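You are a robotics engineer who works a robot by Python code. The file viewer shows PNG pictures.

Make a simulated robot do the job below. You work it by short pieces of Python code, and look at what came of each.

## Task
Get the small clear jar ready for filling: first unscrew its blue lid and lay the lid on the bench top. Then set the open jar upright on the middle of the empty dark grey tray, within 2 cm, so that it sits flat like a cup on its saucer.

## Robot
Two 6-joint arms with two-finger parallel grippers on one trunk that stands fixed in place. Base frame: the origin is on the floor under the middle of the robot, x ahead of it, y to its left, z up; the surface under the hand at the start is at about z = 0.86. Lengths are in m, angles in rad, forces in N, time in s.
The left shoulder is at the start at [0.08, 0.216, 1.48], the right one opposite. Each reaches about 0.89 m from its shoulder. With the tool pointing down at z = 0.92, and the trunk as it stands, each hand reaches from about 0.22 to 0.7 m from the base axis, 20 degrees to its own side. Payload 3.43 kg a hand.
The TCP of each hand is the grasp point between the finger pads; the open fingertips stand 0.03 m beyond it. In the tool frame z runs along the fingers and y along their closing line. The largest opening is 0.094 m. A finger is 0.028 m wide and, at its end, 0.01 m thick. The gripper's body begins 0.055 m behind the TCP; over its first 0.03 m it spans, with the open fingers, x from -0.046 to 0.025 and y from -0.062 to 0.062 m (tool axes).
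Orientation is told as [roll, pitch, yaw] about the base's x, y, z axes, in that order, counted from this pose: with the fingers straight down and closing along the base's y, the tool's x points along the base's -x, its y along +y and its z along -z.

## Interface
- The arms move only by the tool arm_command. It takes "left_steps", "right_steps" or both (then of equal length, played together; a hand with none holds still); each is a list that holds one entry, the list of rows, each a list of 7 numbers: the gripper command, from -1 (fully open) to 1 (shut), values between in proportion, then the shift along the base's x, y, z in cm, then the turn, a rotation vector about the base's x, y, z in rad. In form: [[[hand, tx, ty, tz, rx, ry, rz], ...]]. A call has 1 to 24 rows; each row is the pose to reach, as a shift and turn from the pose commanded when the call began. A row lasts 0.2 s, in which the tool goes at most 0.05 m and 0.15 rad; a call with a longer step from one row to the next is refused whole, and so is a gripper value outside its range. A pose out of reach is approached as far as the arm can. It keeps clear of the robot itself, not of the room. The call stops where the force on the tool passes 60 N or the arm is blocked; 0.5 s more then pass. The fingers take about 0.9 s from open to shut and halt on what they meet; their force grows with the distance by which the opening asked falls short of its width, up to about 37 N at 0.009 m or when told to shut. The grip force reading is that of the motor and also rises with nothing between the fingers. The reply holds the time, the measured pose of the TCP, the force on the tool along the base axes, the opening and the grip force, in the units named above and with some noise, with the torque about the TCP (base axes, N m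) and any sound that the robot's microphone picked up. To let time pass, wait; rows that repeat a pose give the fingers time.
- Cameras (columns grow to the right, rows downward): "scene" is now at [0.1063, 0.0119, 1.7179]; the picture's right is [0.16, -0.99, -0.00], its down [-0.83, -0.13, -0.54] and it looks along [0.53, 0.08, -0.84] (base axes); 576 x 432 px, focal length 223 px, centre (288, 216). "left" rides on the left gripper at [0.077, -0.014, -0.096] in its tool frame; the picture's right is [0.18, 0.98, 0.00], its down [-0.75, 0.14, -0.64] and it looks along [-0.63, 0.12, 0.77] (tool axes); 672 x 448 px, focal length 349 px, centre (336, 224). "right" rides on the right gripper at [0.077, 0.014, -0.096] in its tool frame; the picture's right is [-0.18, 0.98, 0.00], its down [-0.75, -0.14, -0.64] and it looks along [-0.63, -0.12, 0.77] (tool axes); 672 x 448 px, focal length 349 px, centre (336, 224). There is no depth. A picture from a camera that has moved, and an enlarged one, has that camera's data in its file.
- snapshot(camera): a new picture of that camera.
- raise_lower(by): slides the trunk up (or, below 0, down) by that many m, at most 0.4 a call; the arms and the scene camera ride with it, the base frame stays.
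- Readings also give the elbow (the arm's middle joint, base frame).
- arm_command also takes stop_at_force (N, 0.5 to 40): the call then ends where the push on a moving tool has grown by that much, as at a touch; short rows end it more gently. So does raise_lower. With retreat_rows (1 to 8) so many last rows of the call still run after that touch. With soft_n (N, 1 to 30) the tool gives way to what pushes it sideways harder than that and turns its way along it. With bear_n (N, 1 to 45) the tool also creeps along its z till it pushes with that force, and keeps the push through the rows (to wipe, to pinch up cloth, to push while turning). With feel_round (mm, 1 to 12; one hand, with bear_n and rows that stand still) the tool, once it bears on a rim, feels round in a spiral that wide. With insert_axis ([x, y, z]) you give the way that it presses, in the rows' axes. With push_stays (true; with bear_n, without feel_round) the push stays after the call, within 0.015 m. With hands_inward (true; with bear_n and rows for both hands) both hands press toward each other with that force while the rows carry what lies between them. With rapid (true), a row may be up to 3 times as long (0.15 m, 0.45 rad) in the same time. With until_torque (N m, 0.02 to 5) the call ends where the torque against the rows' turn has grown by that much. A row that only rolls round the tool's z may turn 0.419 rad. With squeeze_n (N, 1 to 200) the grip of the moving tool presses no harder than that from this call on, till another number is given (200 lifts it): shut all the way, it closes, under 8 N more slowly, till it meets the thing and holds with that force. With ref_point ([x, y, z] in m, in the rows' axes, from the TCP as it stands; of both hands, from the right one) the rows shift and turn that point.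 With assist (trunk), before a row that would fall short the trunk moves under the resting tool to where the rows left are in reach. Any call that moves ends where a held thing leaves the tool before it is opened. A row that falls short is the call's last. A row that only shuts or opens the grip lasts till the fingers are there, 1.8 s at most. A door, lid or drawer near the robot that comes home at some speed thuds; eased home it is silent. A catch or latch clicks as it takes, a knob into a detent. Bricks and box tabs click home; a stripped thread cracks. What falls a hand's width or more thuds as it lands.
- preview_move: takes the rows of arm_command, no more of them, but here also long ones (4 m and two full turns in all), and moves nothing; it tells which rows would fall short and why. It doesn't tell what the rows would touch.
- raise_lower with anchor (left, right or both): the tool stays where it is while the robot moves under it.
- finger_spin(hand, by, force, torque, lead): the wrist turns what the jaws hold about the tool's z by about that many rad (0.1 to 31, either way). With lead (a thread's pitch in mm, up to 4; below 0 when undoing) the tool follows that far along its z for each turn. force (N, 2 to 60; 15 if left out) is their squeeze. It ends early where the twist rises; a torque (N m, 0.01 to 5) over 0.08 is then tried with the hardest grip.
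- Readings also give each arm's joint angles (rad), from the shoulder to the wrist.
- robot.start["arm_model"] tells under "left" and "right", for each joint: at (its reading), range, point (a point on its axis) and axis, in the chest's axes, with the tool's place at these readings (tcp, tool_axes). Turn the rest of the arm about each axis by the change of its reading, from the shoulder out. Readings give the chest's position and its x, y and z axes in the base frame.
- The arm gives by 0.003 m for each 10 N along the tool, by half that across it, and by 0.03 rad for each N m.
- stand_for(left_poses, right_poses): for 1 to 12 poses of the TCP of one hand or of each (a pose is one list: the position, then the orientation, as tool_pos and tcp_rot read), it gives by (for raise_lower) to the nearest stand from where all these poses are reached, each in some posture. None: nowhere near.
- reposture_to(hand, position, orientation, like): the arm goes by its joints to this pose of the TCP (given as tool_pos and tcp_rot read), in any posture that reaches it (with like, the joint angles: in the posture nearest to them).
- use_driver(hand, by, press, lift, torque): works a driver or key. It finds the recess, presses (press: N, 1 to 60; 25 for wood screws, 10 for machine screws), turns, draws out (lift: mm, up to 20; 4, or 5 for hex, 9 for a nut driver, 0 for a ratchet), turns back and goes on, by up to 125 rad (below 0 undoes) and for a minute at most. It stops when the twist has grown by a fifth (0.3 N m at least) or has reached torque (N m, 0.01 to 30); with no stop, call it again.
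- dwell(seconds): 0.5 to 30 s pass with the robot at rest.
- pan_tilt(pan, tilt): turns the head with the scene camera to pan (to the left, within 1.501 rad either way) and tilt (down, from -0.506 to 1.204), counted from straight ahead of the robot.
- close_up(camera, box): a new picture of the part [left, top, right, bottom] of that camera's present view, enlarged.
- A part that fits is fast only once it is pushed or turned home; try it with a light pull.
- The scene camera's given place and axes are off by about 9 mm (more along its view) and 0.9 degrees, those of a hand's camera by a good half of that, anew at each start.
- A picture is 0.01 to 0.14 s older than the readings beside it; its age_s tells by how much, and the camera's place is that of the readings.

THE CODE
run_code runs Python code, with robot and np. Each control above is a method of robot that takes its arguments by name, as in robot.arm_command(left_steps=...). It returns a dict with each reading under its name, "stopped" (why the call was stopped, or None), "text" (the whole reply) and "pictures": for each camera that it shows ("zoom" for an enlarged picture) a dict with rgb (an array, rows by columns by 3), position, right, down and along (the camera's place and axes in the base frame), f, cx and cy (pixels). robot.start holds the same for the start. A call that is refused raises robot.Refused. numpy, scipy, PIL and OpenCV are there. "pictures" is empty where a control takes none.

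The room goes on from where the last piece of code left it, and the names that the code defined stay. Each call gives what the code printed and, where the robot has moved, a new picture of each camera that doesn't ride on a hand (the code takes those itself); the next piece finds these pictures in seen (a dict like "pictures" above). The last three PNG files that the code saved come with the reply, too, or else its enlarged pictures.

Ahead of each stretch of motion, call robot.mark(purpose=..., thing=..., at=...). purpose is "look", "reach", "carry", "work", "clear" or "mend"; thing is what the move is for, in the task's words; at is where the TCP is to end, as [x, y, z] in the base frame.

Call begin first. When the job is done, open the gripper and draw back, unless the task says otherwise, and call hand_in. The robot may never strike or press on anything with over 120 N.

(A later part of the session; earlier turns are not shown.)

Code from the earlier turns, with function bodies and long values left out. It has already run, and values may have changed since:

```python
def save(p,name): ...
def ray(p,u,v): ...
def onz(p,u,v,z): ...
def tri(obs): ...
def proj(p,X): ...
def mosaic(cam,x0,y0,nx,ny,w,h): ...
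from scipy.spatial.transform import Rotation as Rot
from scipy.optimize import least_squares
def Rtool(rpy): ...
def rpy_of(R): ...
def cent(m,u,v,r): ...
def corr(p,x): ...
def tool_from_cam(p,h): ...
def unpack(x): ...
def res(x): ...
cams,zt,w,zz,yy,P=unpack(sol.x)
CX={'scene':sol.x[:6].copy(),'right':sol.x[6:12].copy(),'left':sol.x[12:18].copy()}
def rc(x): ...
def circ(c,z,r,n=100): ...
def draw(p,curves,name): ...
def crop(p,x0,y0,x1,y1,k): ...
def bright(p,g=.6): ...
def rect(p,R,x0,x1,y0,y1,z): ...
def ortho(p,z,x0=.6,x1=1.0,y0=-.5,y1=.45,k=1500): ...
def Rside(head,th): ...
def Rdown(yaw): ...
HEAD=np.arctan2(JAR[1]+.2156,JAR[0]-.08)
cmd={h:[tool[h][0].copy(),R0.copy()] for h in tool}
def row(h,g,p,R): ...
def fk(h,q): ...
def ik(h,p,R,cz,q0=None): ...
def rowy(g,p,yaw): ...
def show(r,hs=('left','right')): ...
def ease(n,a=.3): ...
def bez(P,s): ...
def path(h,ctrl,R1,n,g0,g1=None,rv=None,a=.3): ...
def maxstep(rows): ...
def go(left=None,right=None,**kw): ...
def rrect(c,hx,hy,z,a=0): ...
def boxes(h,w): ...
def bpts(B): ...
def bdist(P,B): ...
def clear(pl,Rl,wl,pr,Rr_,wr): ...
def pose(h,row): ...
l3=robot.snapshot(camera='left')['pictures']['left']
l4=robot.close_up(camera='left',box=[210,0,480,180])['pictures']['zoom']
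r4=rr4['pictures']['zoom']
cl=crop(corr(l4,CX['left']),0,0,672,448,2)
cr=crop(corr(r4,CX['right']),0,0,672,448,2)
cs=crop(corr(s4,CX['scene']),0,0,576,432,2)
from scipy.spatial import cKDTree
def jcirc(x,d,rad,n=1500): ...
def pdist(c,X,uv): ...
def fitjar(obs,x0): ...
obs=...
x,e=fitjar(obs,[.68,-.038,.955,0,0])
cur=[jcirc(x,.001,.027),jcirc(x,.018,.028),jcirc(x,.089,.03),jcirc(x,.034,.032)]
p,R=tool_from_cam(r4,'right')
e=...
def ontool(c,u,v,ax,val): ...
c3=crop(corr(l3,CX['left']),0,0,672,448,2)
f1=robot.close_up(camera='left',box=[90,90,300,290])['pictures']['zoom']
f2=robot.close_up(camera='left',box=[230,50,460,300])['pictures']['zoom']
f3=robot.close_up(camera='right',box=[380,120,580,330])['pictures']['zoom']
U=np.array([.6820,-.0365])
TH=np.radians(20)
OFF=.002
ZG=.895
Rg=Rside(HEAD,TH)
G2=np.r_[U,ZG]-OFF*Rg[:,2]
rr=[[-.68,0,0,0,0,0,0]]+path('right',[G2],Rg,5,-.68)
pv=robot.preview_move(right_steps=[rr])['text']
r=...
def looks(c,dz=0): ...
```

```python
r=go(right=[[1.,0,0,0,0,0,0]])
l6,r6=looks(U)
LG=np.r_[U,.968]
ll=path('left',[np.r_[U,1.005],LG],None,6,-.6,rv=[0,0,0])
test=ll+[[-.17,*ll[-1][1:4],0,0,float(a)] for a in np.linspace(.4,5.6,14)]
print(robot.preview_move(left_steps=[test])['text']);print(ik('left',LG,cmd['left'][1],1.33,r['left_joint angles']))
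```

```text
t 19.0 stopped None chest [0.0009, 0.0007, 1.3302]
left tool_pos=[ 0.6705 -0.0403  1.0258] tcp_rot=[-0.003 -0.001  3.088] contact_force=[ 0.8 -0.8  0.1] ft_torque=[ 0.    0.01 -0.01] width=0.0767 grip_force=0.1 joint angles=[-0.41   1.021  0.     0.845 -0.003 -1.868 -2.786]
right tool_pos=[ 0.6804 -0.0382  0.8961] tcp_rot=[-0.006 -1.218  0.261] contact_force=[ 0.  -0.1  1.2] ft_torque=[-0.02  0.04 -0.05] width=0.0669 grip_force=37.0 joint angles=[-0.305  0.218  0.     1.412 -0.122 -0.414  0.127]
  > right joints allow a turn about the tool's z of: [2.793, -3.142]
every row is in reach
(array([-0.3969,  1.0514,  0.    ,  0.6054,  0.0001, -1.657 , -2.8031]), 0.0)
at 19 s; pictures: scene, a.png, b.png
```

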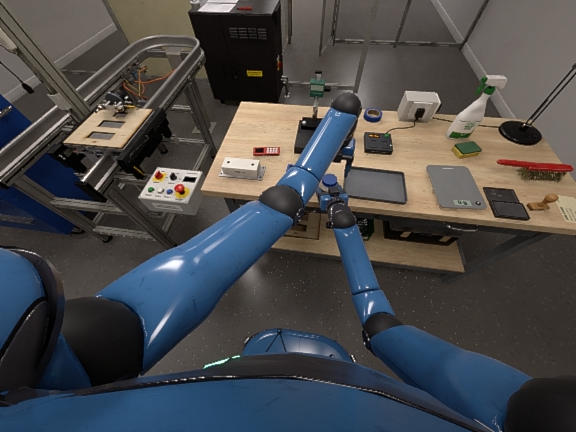

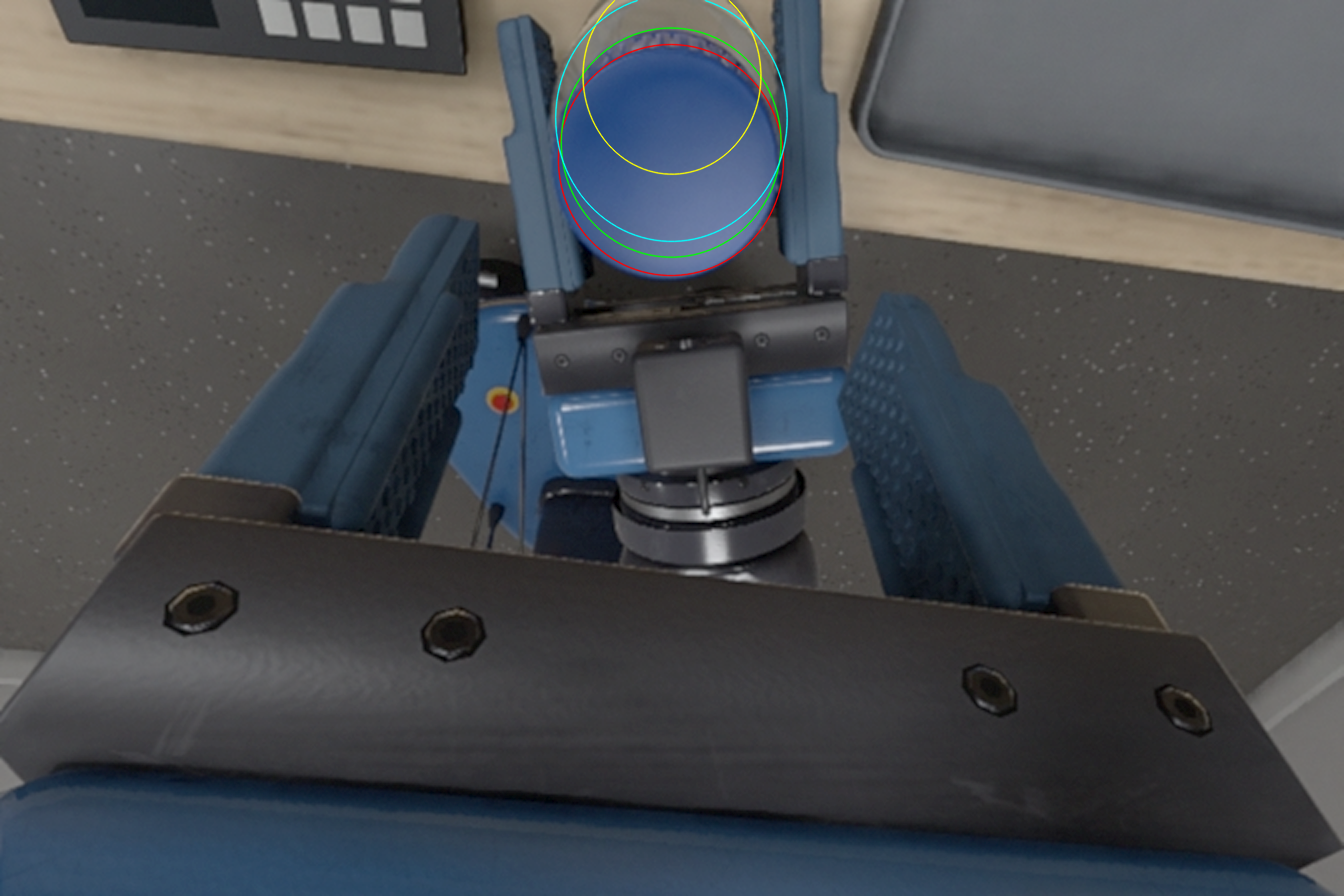

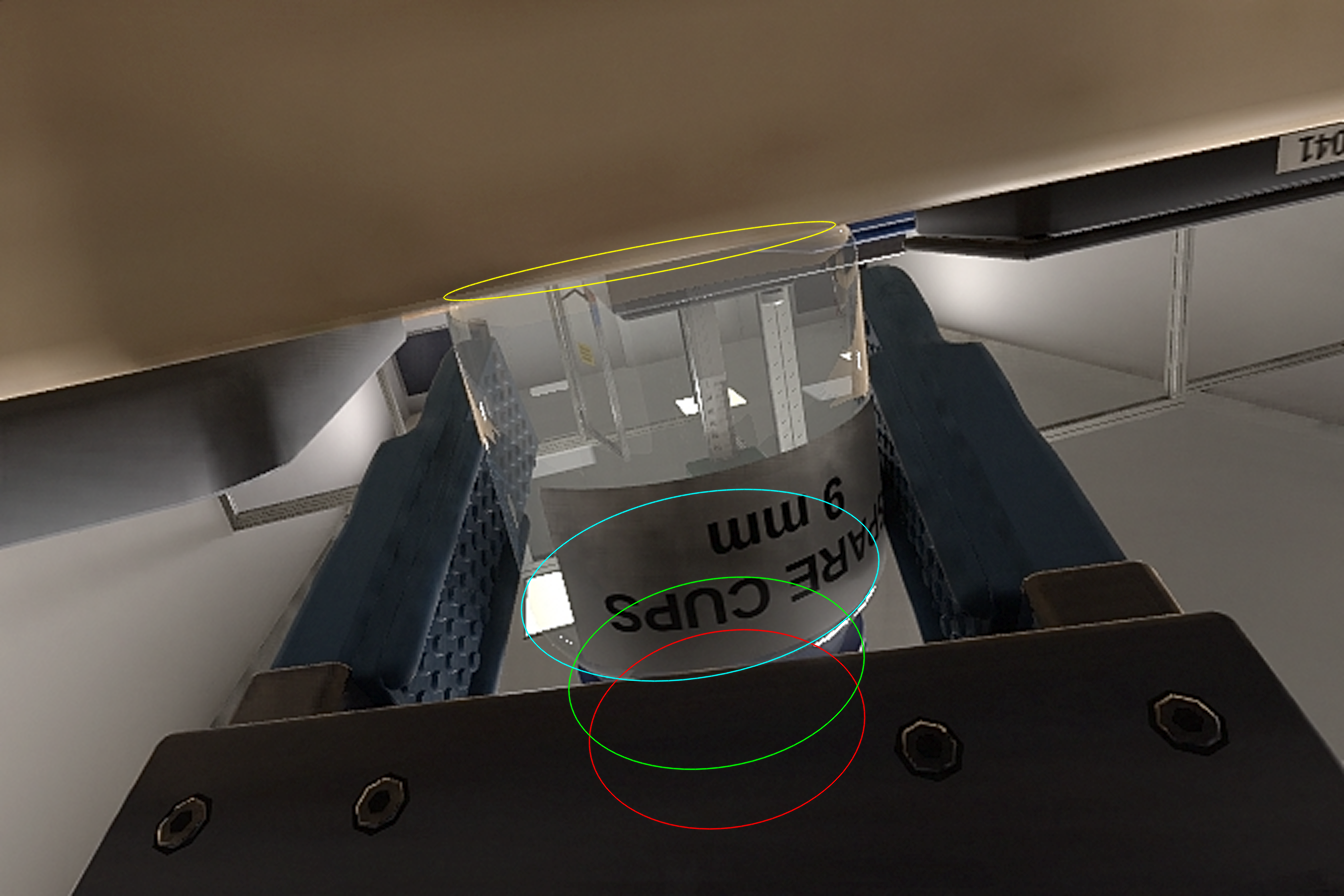

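```python
U=np.array([.6816,-.0362]);LG=np.r_[U,.9672]
robot.mark(purpose='reach',thing='blue lid',at=[float(v) for v in LG])
r=go(left=path('left',[np.r_[U,1.005],LG],None,6,-.6,rv=[0,0,0]),stop_at_force=5)
l7,r7=looks(U)
s7=crop(corr(robot.close_up(camera='scene',box=[300,155,372,209])['pictures']['zoom'],CX['scene']),0,0,576,432,2)
draw(bright(s7,.7),[circ(U,.9495,.027),circ(U,.936,.028)],'c.png')
```

```text
t 21.8 stopped None chest [0.0011, 0.0006, 1.3302]
left tool_pos=[ 0.6796 -0.0357  0.9672] tcp_rot=[-0.003 -0.001  3.088] contact_force=[0.4 1.1 0.3] ft_torque=[0.02 0.01 0.02] width=0.0767 grip_force=0.1 joint angles=[-0.398  1.044  0.     0.618 -0.003 -1.663 -2.798]
right tool_pos=[ 0.6807 -0.0382  0.8965] tcp_rot=[-0.007 -1.219  0.26 ] contact_force=[-0.1  0.6 -0.4] ft_torque=[ 0.01  0.02 -0.01] width=0.0669 grip_force=37.0 joint angles=[-0.305  0.218  0.     1.414 -0.12  -0.415  0.126]
  > left joints allow a turn about the tool's z of: [0.175, -5.76]
at 22 s; pictures: scene, a.png, b.png, c.png
```

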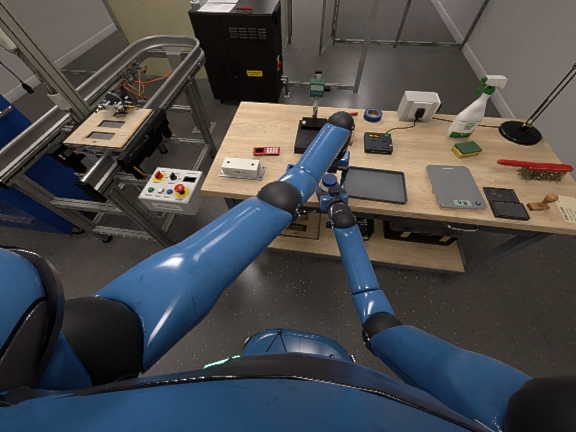

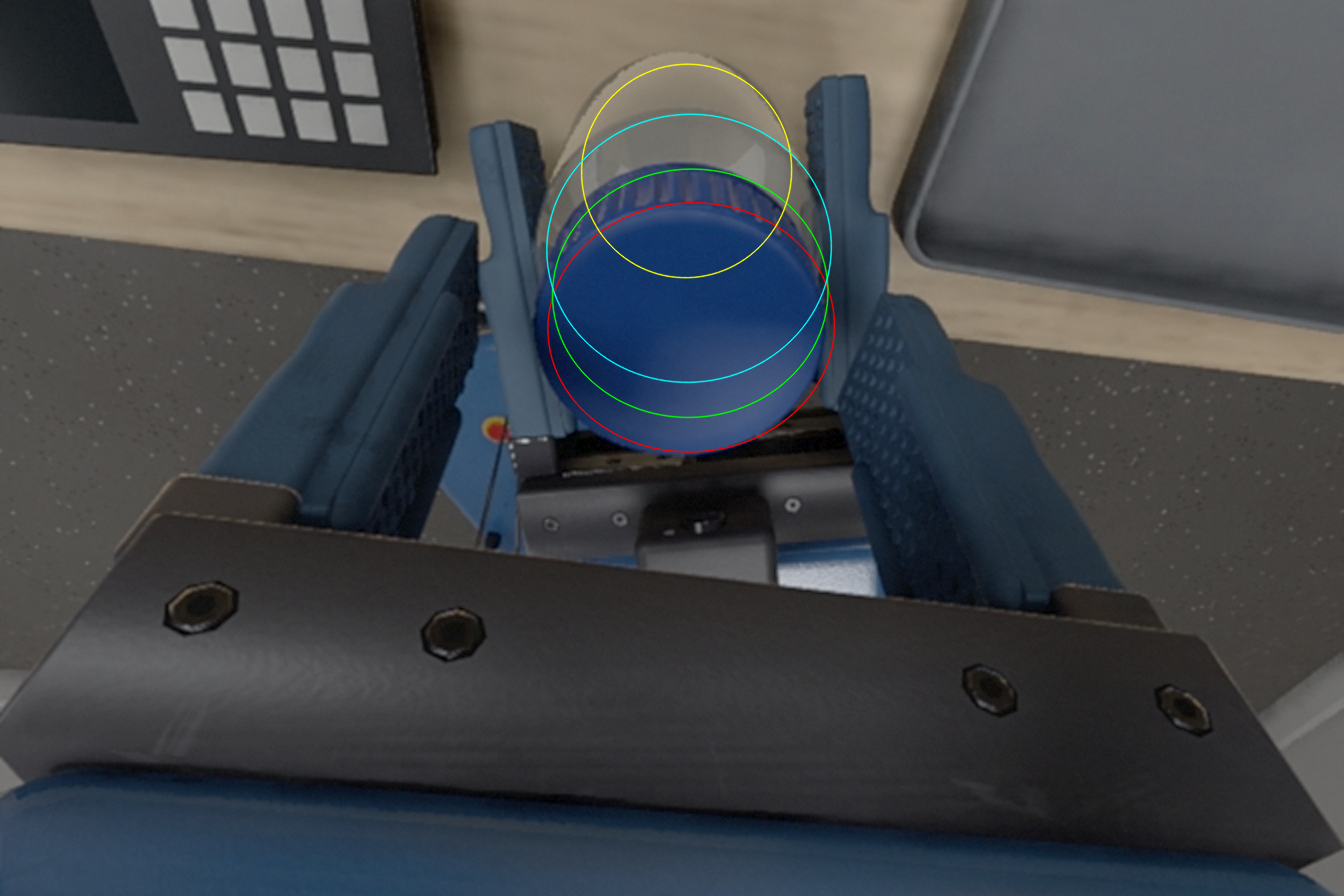

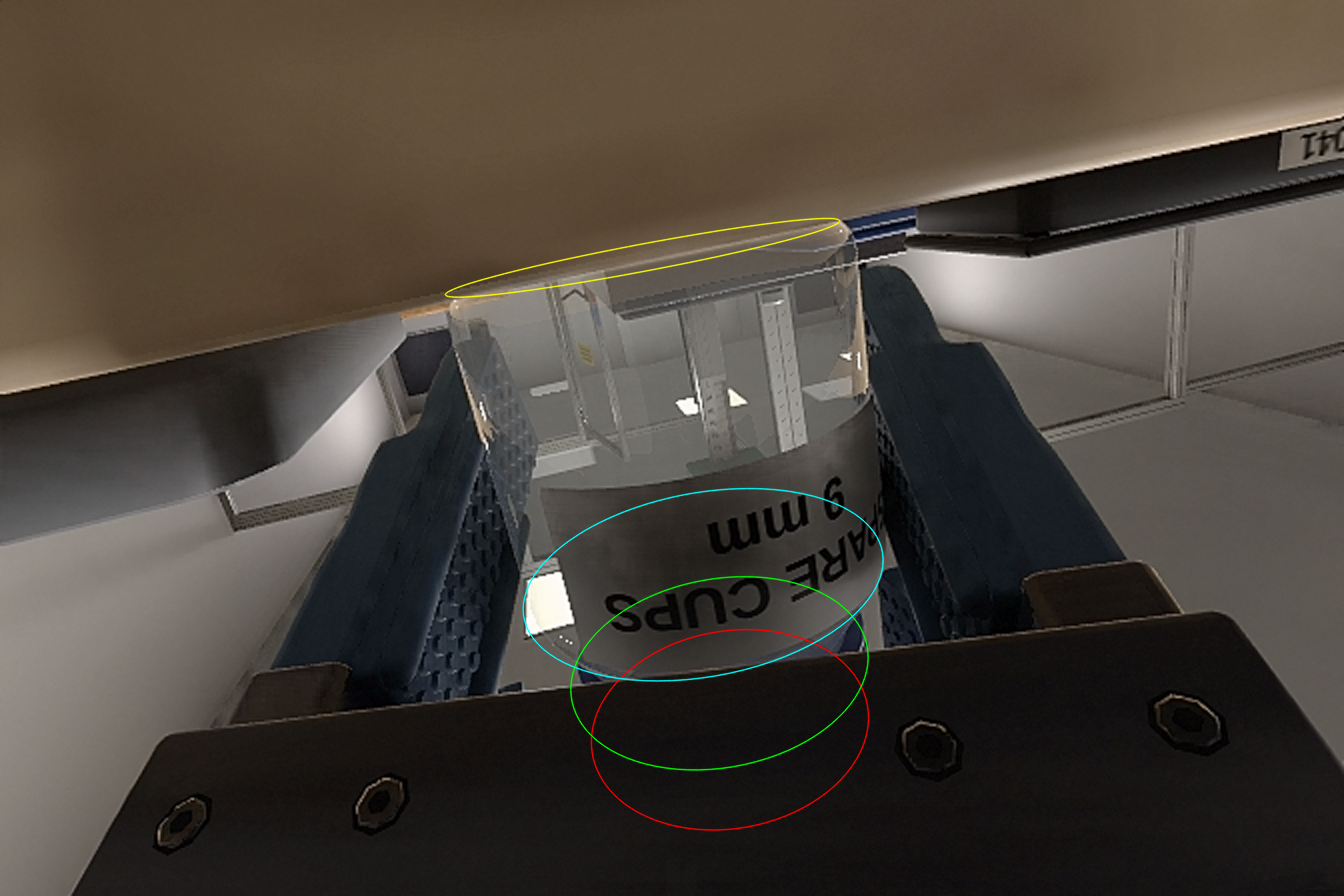

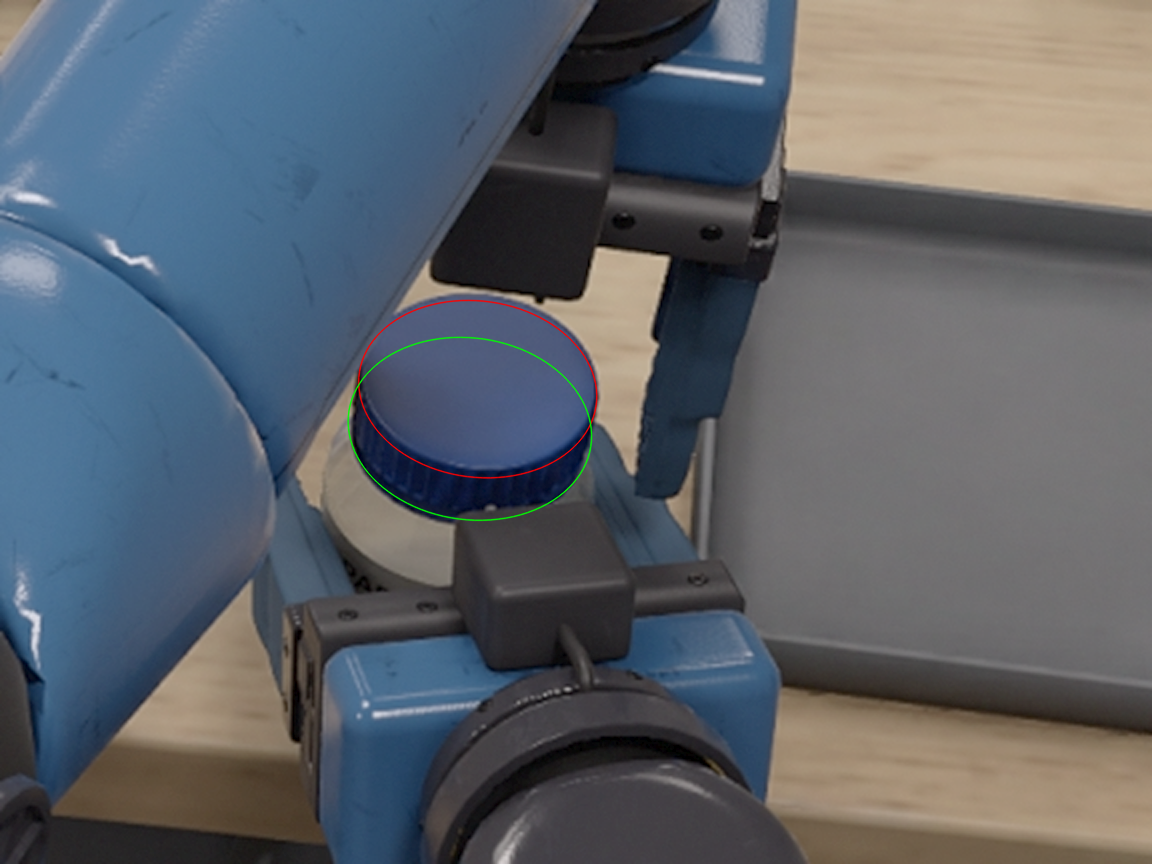

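```python
def lid_in_tool(name='a.png',box=[220,50,460,250]):
    z=robot.close_up(camera='left',box=box)['pictures']['zoom'];p,R=tool_from_cam(z,'left')
    c=corr(z,CX['left']);c=crop(c,0,0,c['rgb'].shape[1],c['rgb'].shape[0],2)
    t=dict(c);t['position']=(c['position']-p)@R
    for k in('right','down','along'): t[k]=c[k]@R
    draw(bright(t,.6),[circ([0,0],.0175,.027),circ([0,0],.031,.028)],name)
    return t,p,R
t8,p,R=lid_in_tool();print(p,cmd['left'][0],fk('left',r['left_joint angles'])[0]+[0,0,1.33])
```

```text
[ 0.6806 -0.0335  0.9692] [ 0.6816 -0.0362  0.9672] [ 0.6803 -0.0361  0.9672]
at 22 s; pictures: a.png
```

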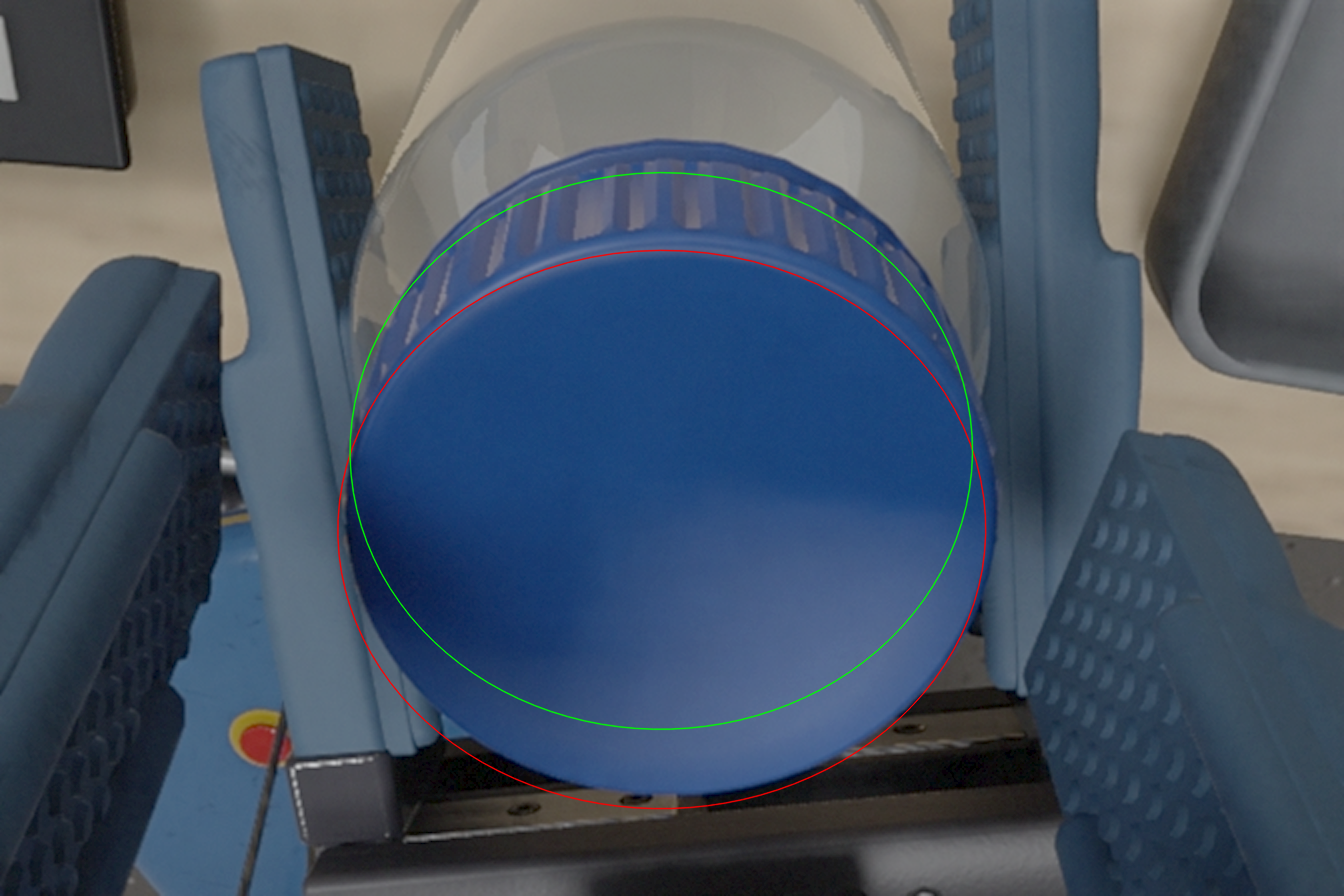

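```python
robot.mark(purpose='work',thing='blue lid',at=[.682,-.037,.970])
r=go(left=[[-.6,.11,-.07,0,0,0,0],[1.,.11,-.07,0,0,0,0]])
t9,_,_=lid_in_tool('c.png')
angs=[.04,.11,.2,.32,.46,.62,.8]
r=go(left=[[1.,0,0,float(a/6.283*.3),0,0,a] for a in angs],until_torque=2.2)
t10,_,_=lid_in_tool('a.png')
r10=crop(robot.snapshot(camera='right')['pictures']['right'],0,0,672,448,2);save(bright(r10,.8),'b.png')
```

```text
t 23.3 stopped None chest [0.001, 0.0006, 1.3302]
left tool_pos=[ 0.6811 -0.0363  0.9665] tcp_rot=[-0.003  0.     3.081] contact_force=[1.  1.3 0.6] ft_torque=[ 0.05 -0.03 -0.02] width=0.0527 grip_force=37.2 joint angles=[-0.398  1.049  0.     0.606 -0.002 -1.656 -2.805]
right tool_pos=[ 0.6804 -0.0383  0.8963] tcp_rot=[-0.007 -1.219  0.262] contact_force=[-0.9 -1.4 -0.9] ft_torque=[ 0.   -0.03  0.02] width=0.0669 grip_force=36.9 joint angles=[-0.304  0.218  0.     1.414 -0.119 -0.415  0.124]
  > left joints allow a turn about the tool's z of: [0.175, -5.76]
t 25.5 stopped None chest [0.001, 0.0006, 1.3302]
left tool_pos=[ 0.6817 -0.0372  0.9681] tcp_rot=[ 0.    -0.004 -2.4  ] contact_force=[-1.5 -1.6 -0.4] ft_torque=[ 0.01 -0.01  0.  ] width=0.0527 grip_force=36.2 joint angles=[-0.396  1.059  0.     0.59   0.003 -1.651 -2.004]
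right tool_pos=[ 0.6808 -0.038   0.8969] tcp_rot=[-0.014 -1.219  0.268] contact_force=[-0.2  1.9  0.6] ft_torque=[-0.1   0.03 -0.02] width=0.0669 grip_force=36.8 joint angles=[-0.305  0.22   0.     1.414 -0.124 -0.417  0.126]
  > left joints allow a turn about the tool's z of: [0.873, -4.887]
at 26 s; pictures: scene, c.png, a.png, b.png
```

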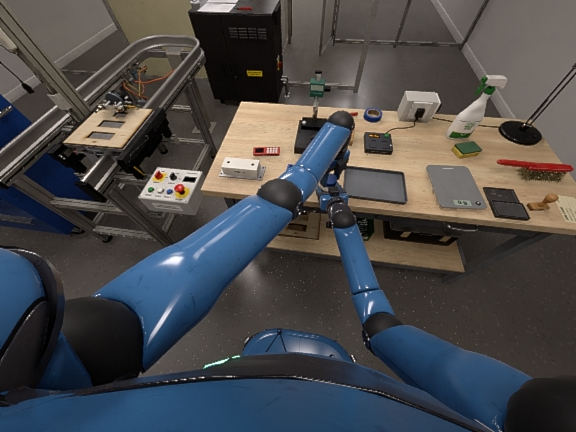

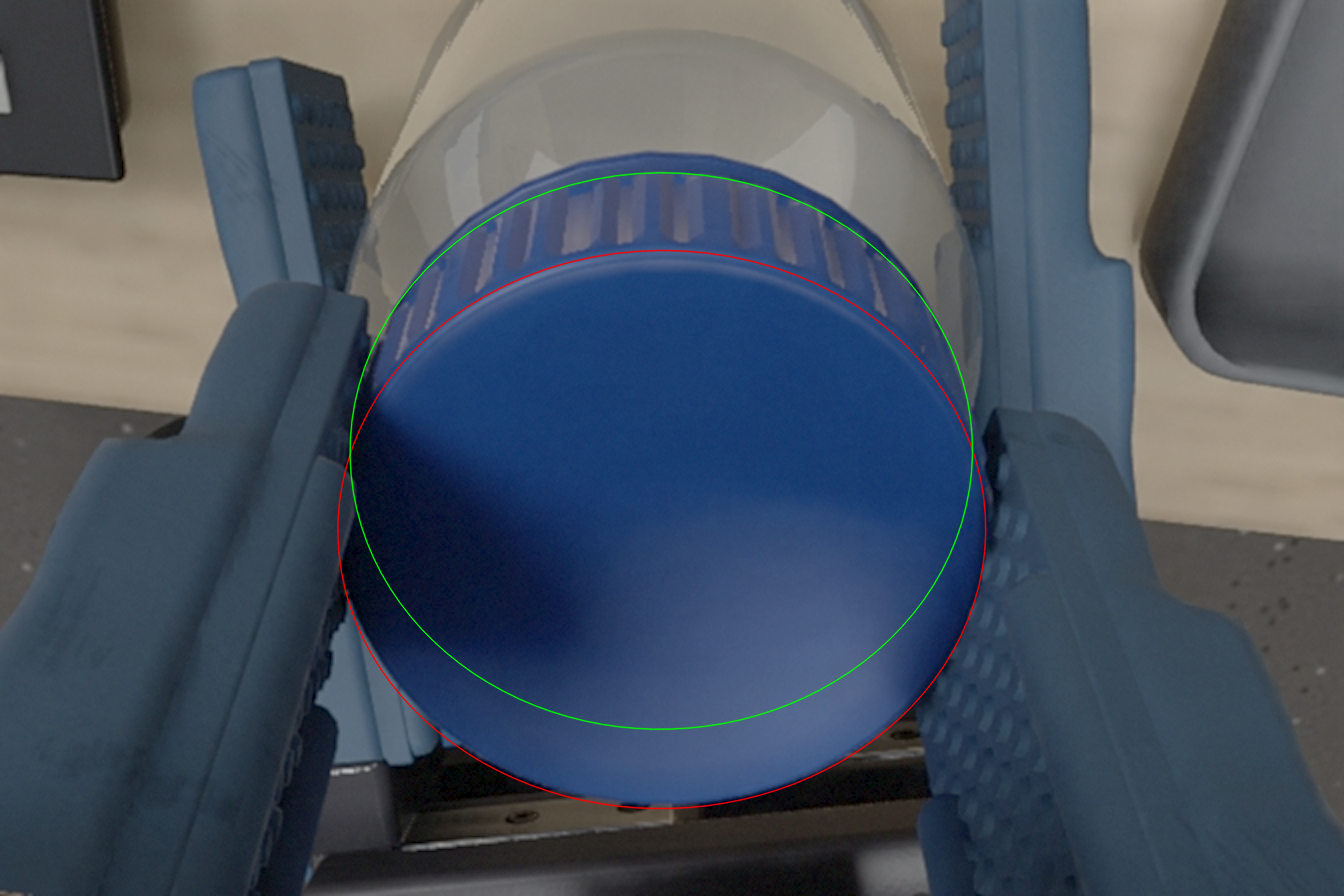

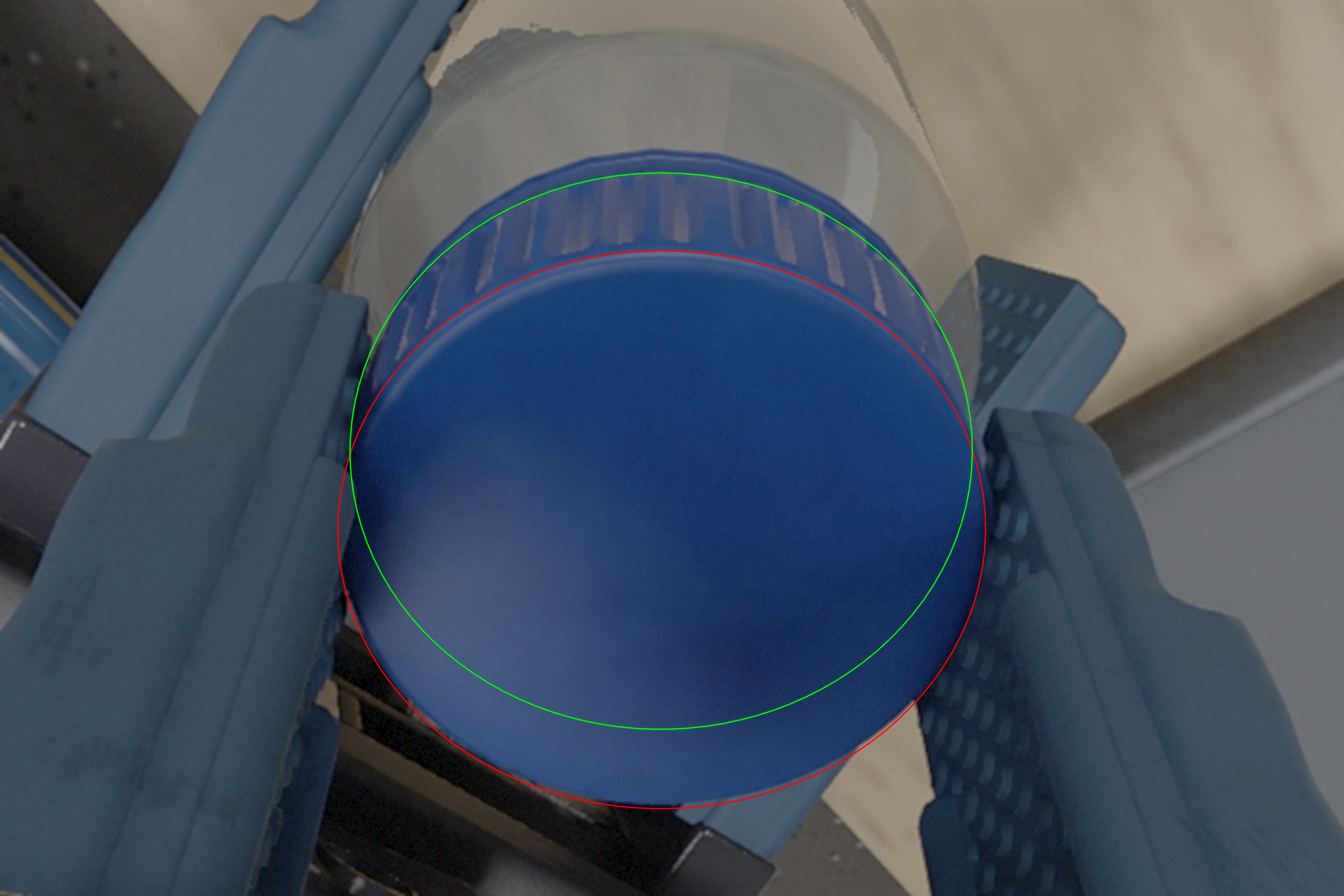

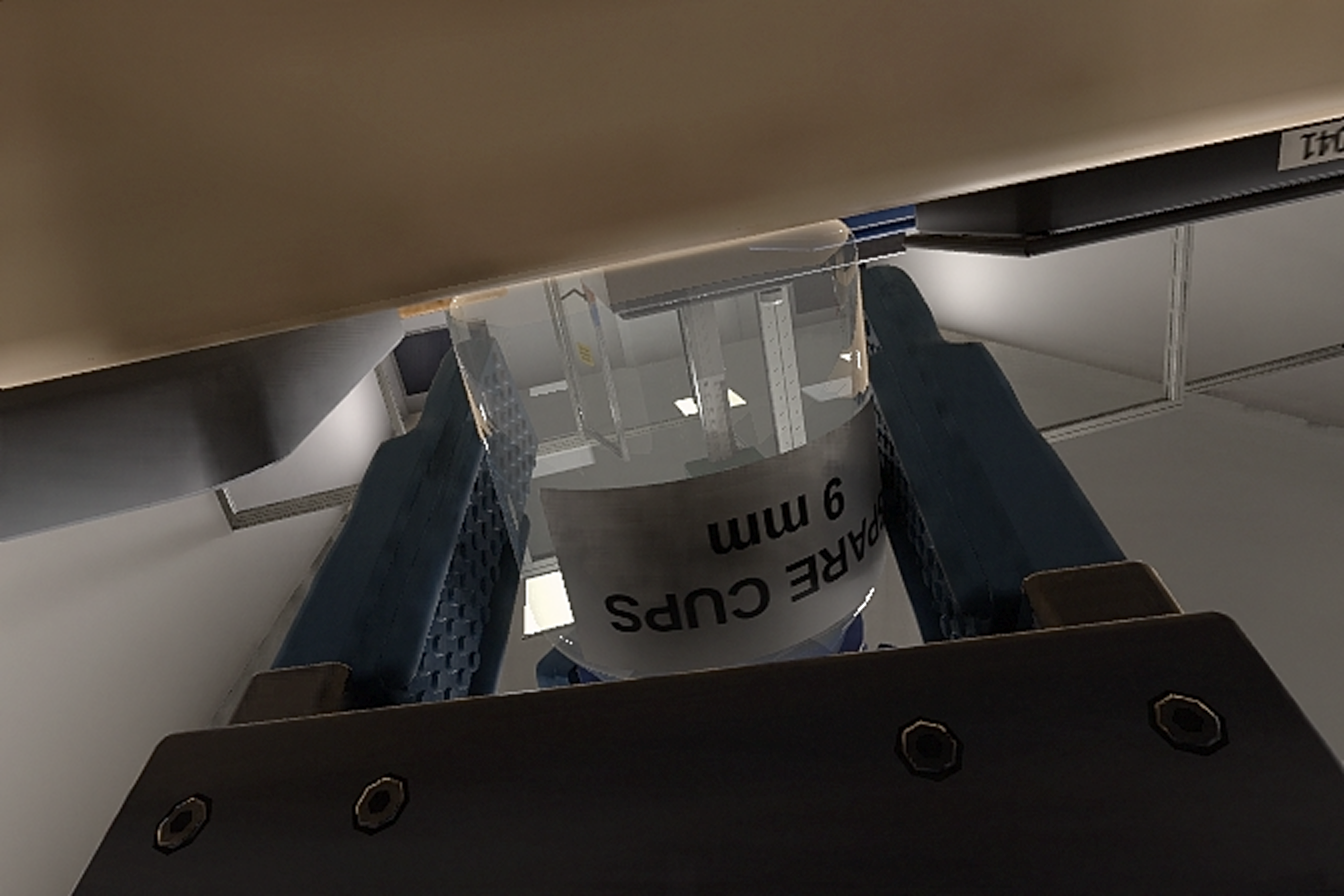

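```python
steps=np.array([.08,.14]+[.17]*7+[.22]+[.3]*9+[.25,.17,.08]);angs=np.cumsum(steps);print(len(angs),angs[-1])
rows=[[1.,0,0,float(a/6.283*.3),0,0,float(a)] for a in angs]
try:
    r=go(left=rows,until_torque=.5)
except robot.Refused as e: print('refused',e)
t11,_,_=lid_in_tool('a.png')
r11=crop(robot.snapshot(camera='right')['pictures']['right'],0,0,672,448,2);save(bright(r11,.8),'b.png')
s11=crop(corr(robot.close_up(camera='scene',box=[300,155,372,209])['pictures']['zoom'],CX['scene']),0,0,576,432,2);save(bright(s11,.7),'c.png')
```

```text
22 4.829999999999999
t 30.4 stopped None chest [0.0011, 0.0007, 1.3302]
left tool_pos=[ 0.6834 -0.0369  0.9712] tcp_rot=[ 0.004 -0.001  2.433] contact_force=[-1.2  1.5 -0.1] ft_torque=[0.07 0.02 0.01] width=0.0527 grip_force=36.6 joint angles=[-0.396  1.058  0.     0.6    0.002 -1.662  2.829]
right tool_pos=[ 0.6809 -0.0382  0.8965] tcp_rot=[ 0.013 -1.22   0.24 ] contact_force=[ 1.9 -2.8  0.1] ft_torque=[0.13 0.06 0.03] width=0.0669 grip_force=36.8 joint angles=[-0.304  0.218  0.     1.412 -0.117 -0.414  0.127]
  > left joints allow a turn about the tool's z of: [5.76, -0.175]
at 30 s; pictures: scene, a.png, b.png, c.png
```

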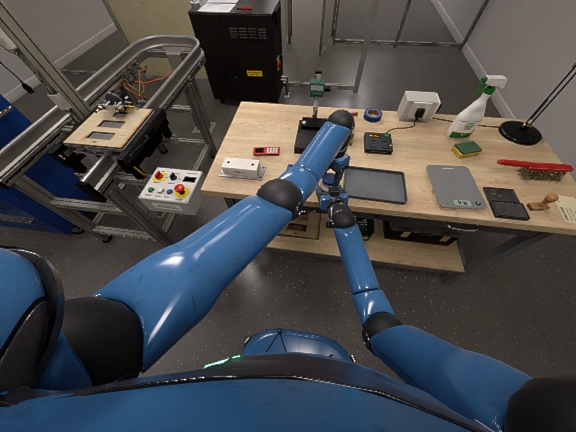

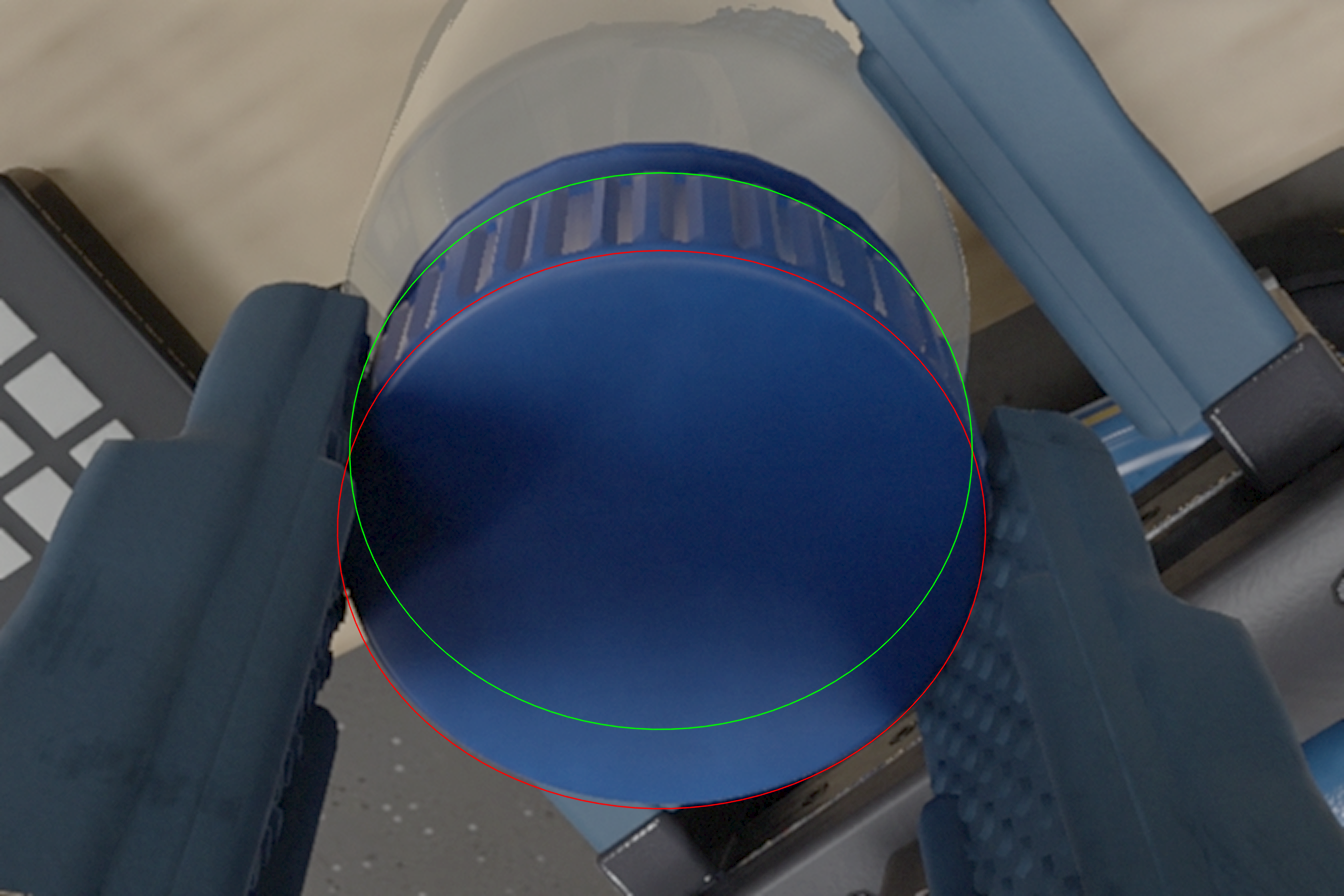

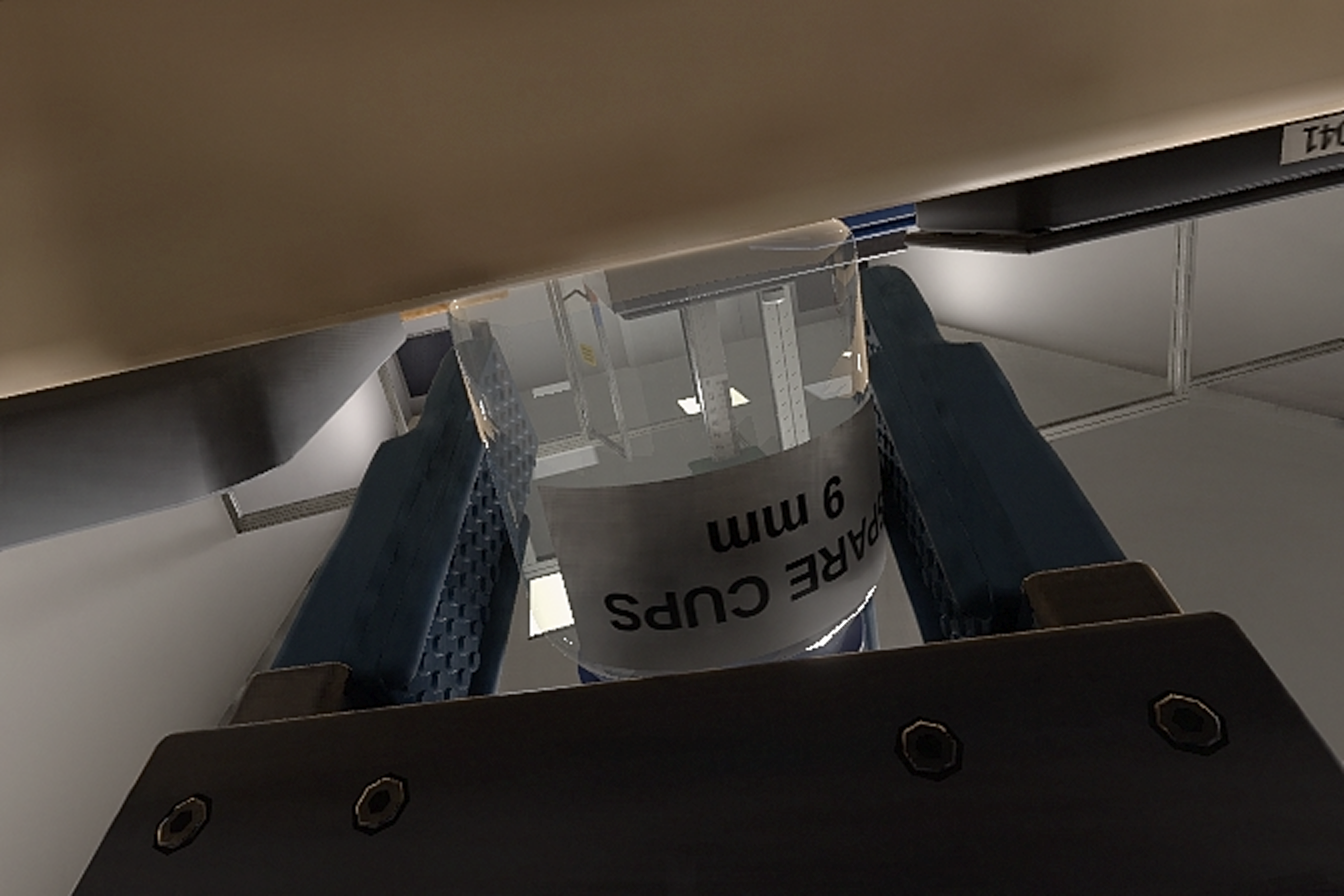

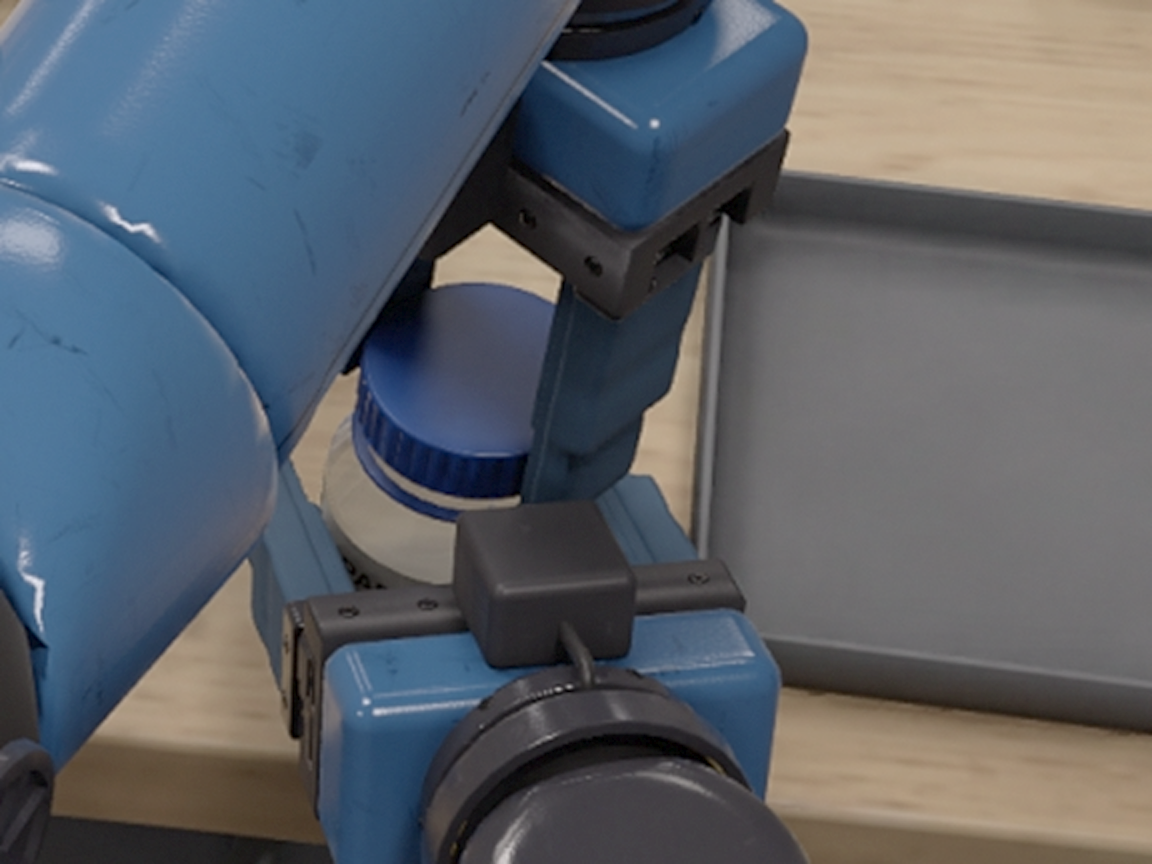

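```python
robot.mark(purpose='work',thing='blue lid',at=[.683,-.037,.976])
keep=[cmd['left'][0].copy(),cmd['left'][1].copy()];print(keep[0])
r=go(left=[[1.,0,0,z,0,0,0] for z in (.1,.2,.3,.4,.5)],stop_at_force=4,squeeze_n=15)
t12,_,_=lid_in_tool('a.png')
s12=crop(corr(robot.close_up(camera='scene',box=[300,155,372,209])['pictures']['zoom'],CX['scene']),0,0,576,432,2);save(bright(s12,.7),'c.png')
```

```text
[ 0.6827 -0.0369  0.9699]
t 31.7 stopped None chest [0.0011, 0.0007, 1.3302]
left tool_pos=[ 0.6835 -0.0367  0.9747] tcp_rot=[ 0.004 -0.003  2.432] contact_force=[ 0.1  0.1 -0.2] ft_torque=[-0.03 -0.02 -0.01] width=0.0529 grip_force=16.2 joint angles=[-0.394  1.063  0.     0.606  0.002 -1.672  2.829]
right tool_pos=[ 0.6806 -0.0381  0.8964] tcp_rot=[ 0.006 -1.221  0.247] contact_force=[ 1.  -0.9  0.5] ft_torque=[0.02 0.05 0.03] width=0.0669 grip_force=37.1 joint angles=[-0.305  0.218  0.     1.412 -0.119 -0.414  0.129]
  > left joints allow a turn about the tool's z of: [5.76, -0.175]
at 32 s; pictures: scene, a.png, c.png
```

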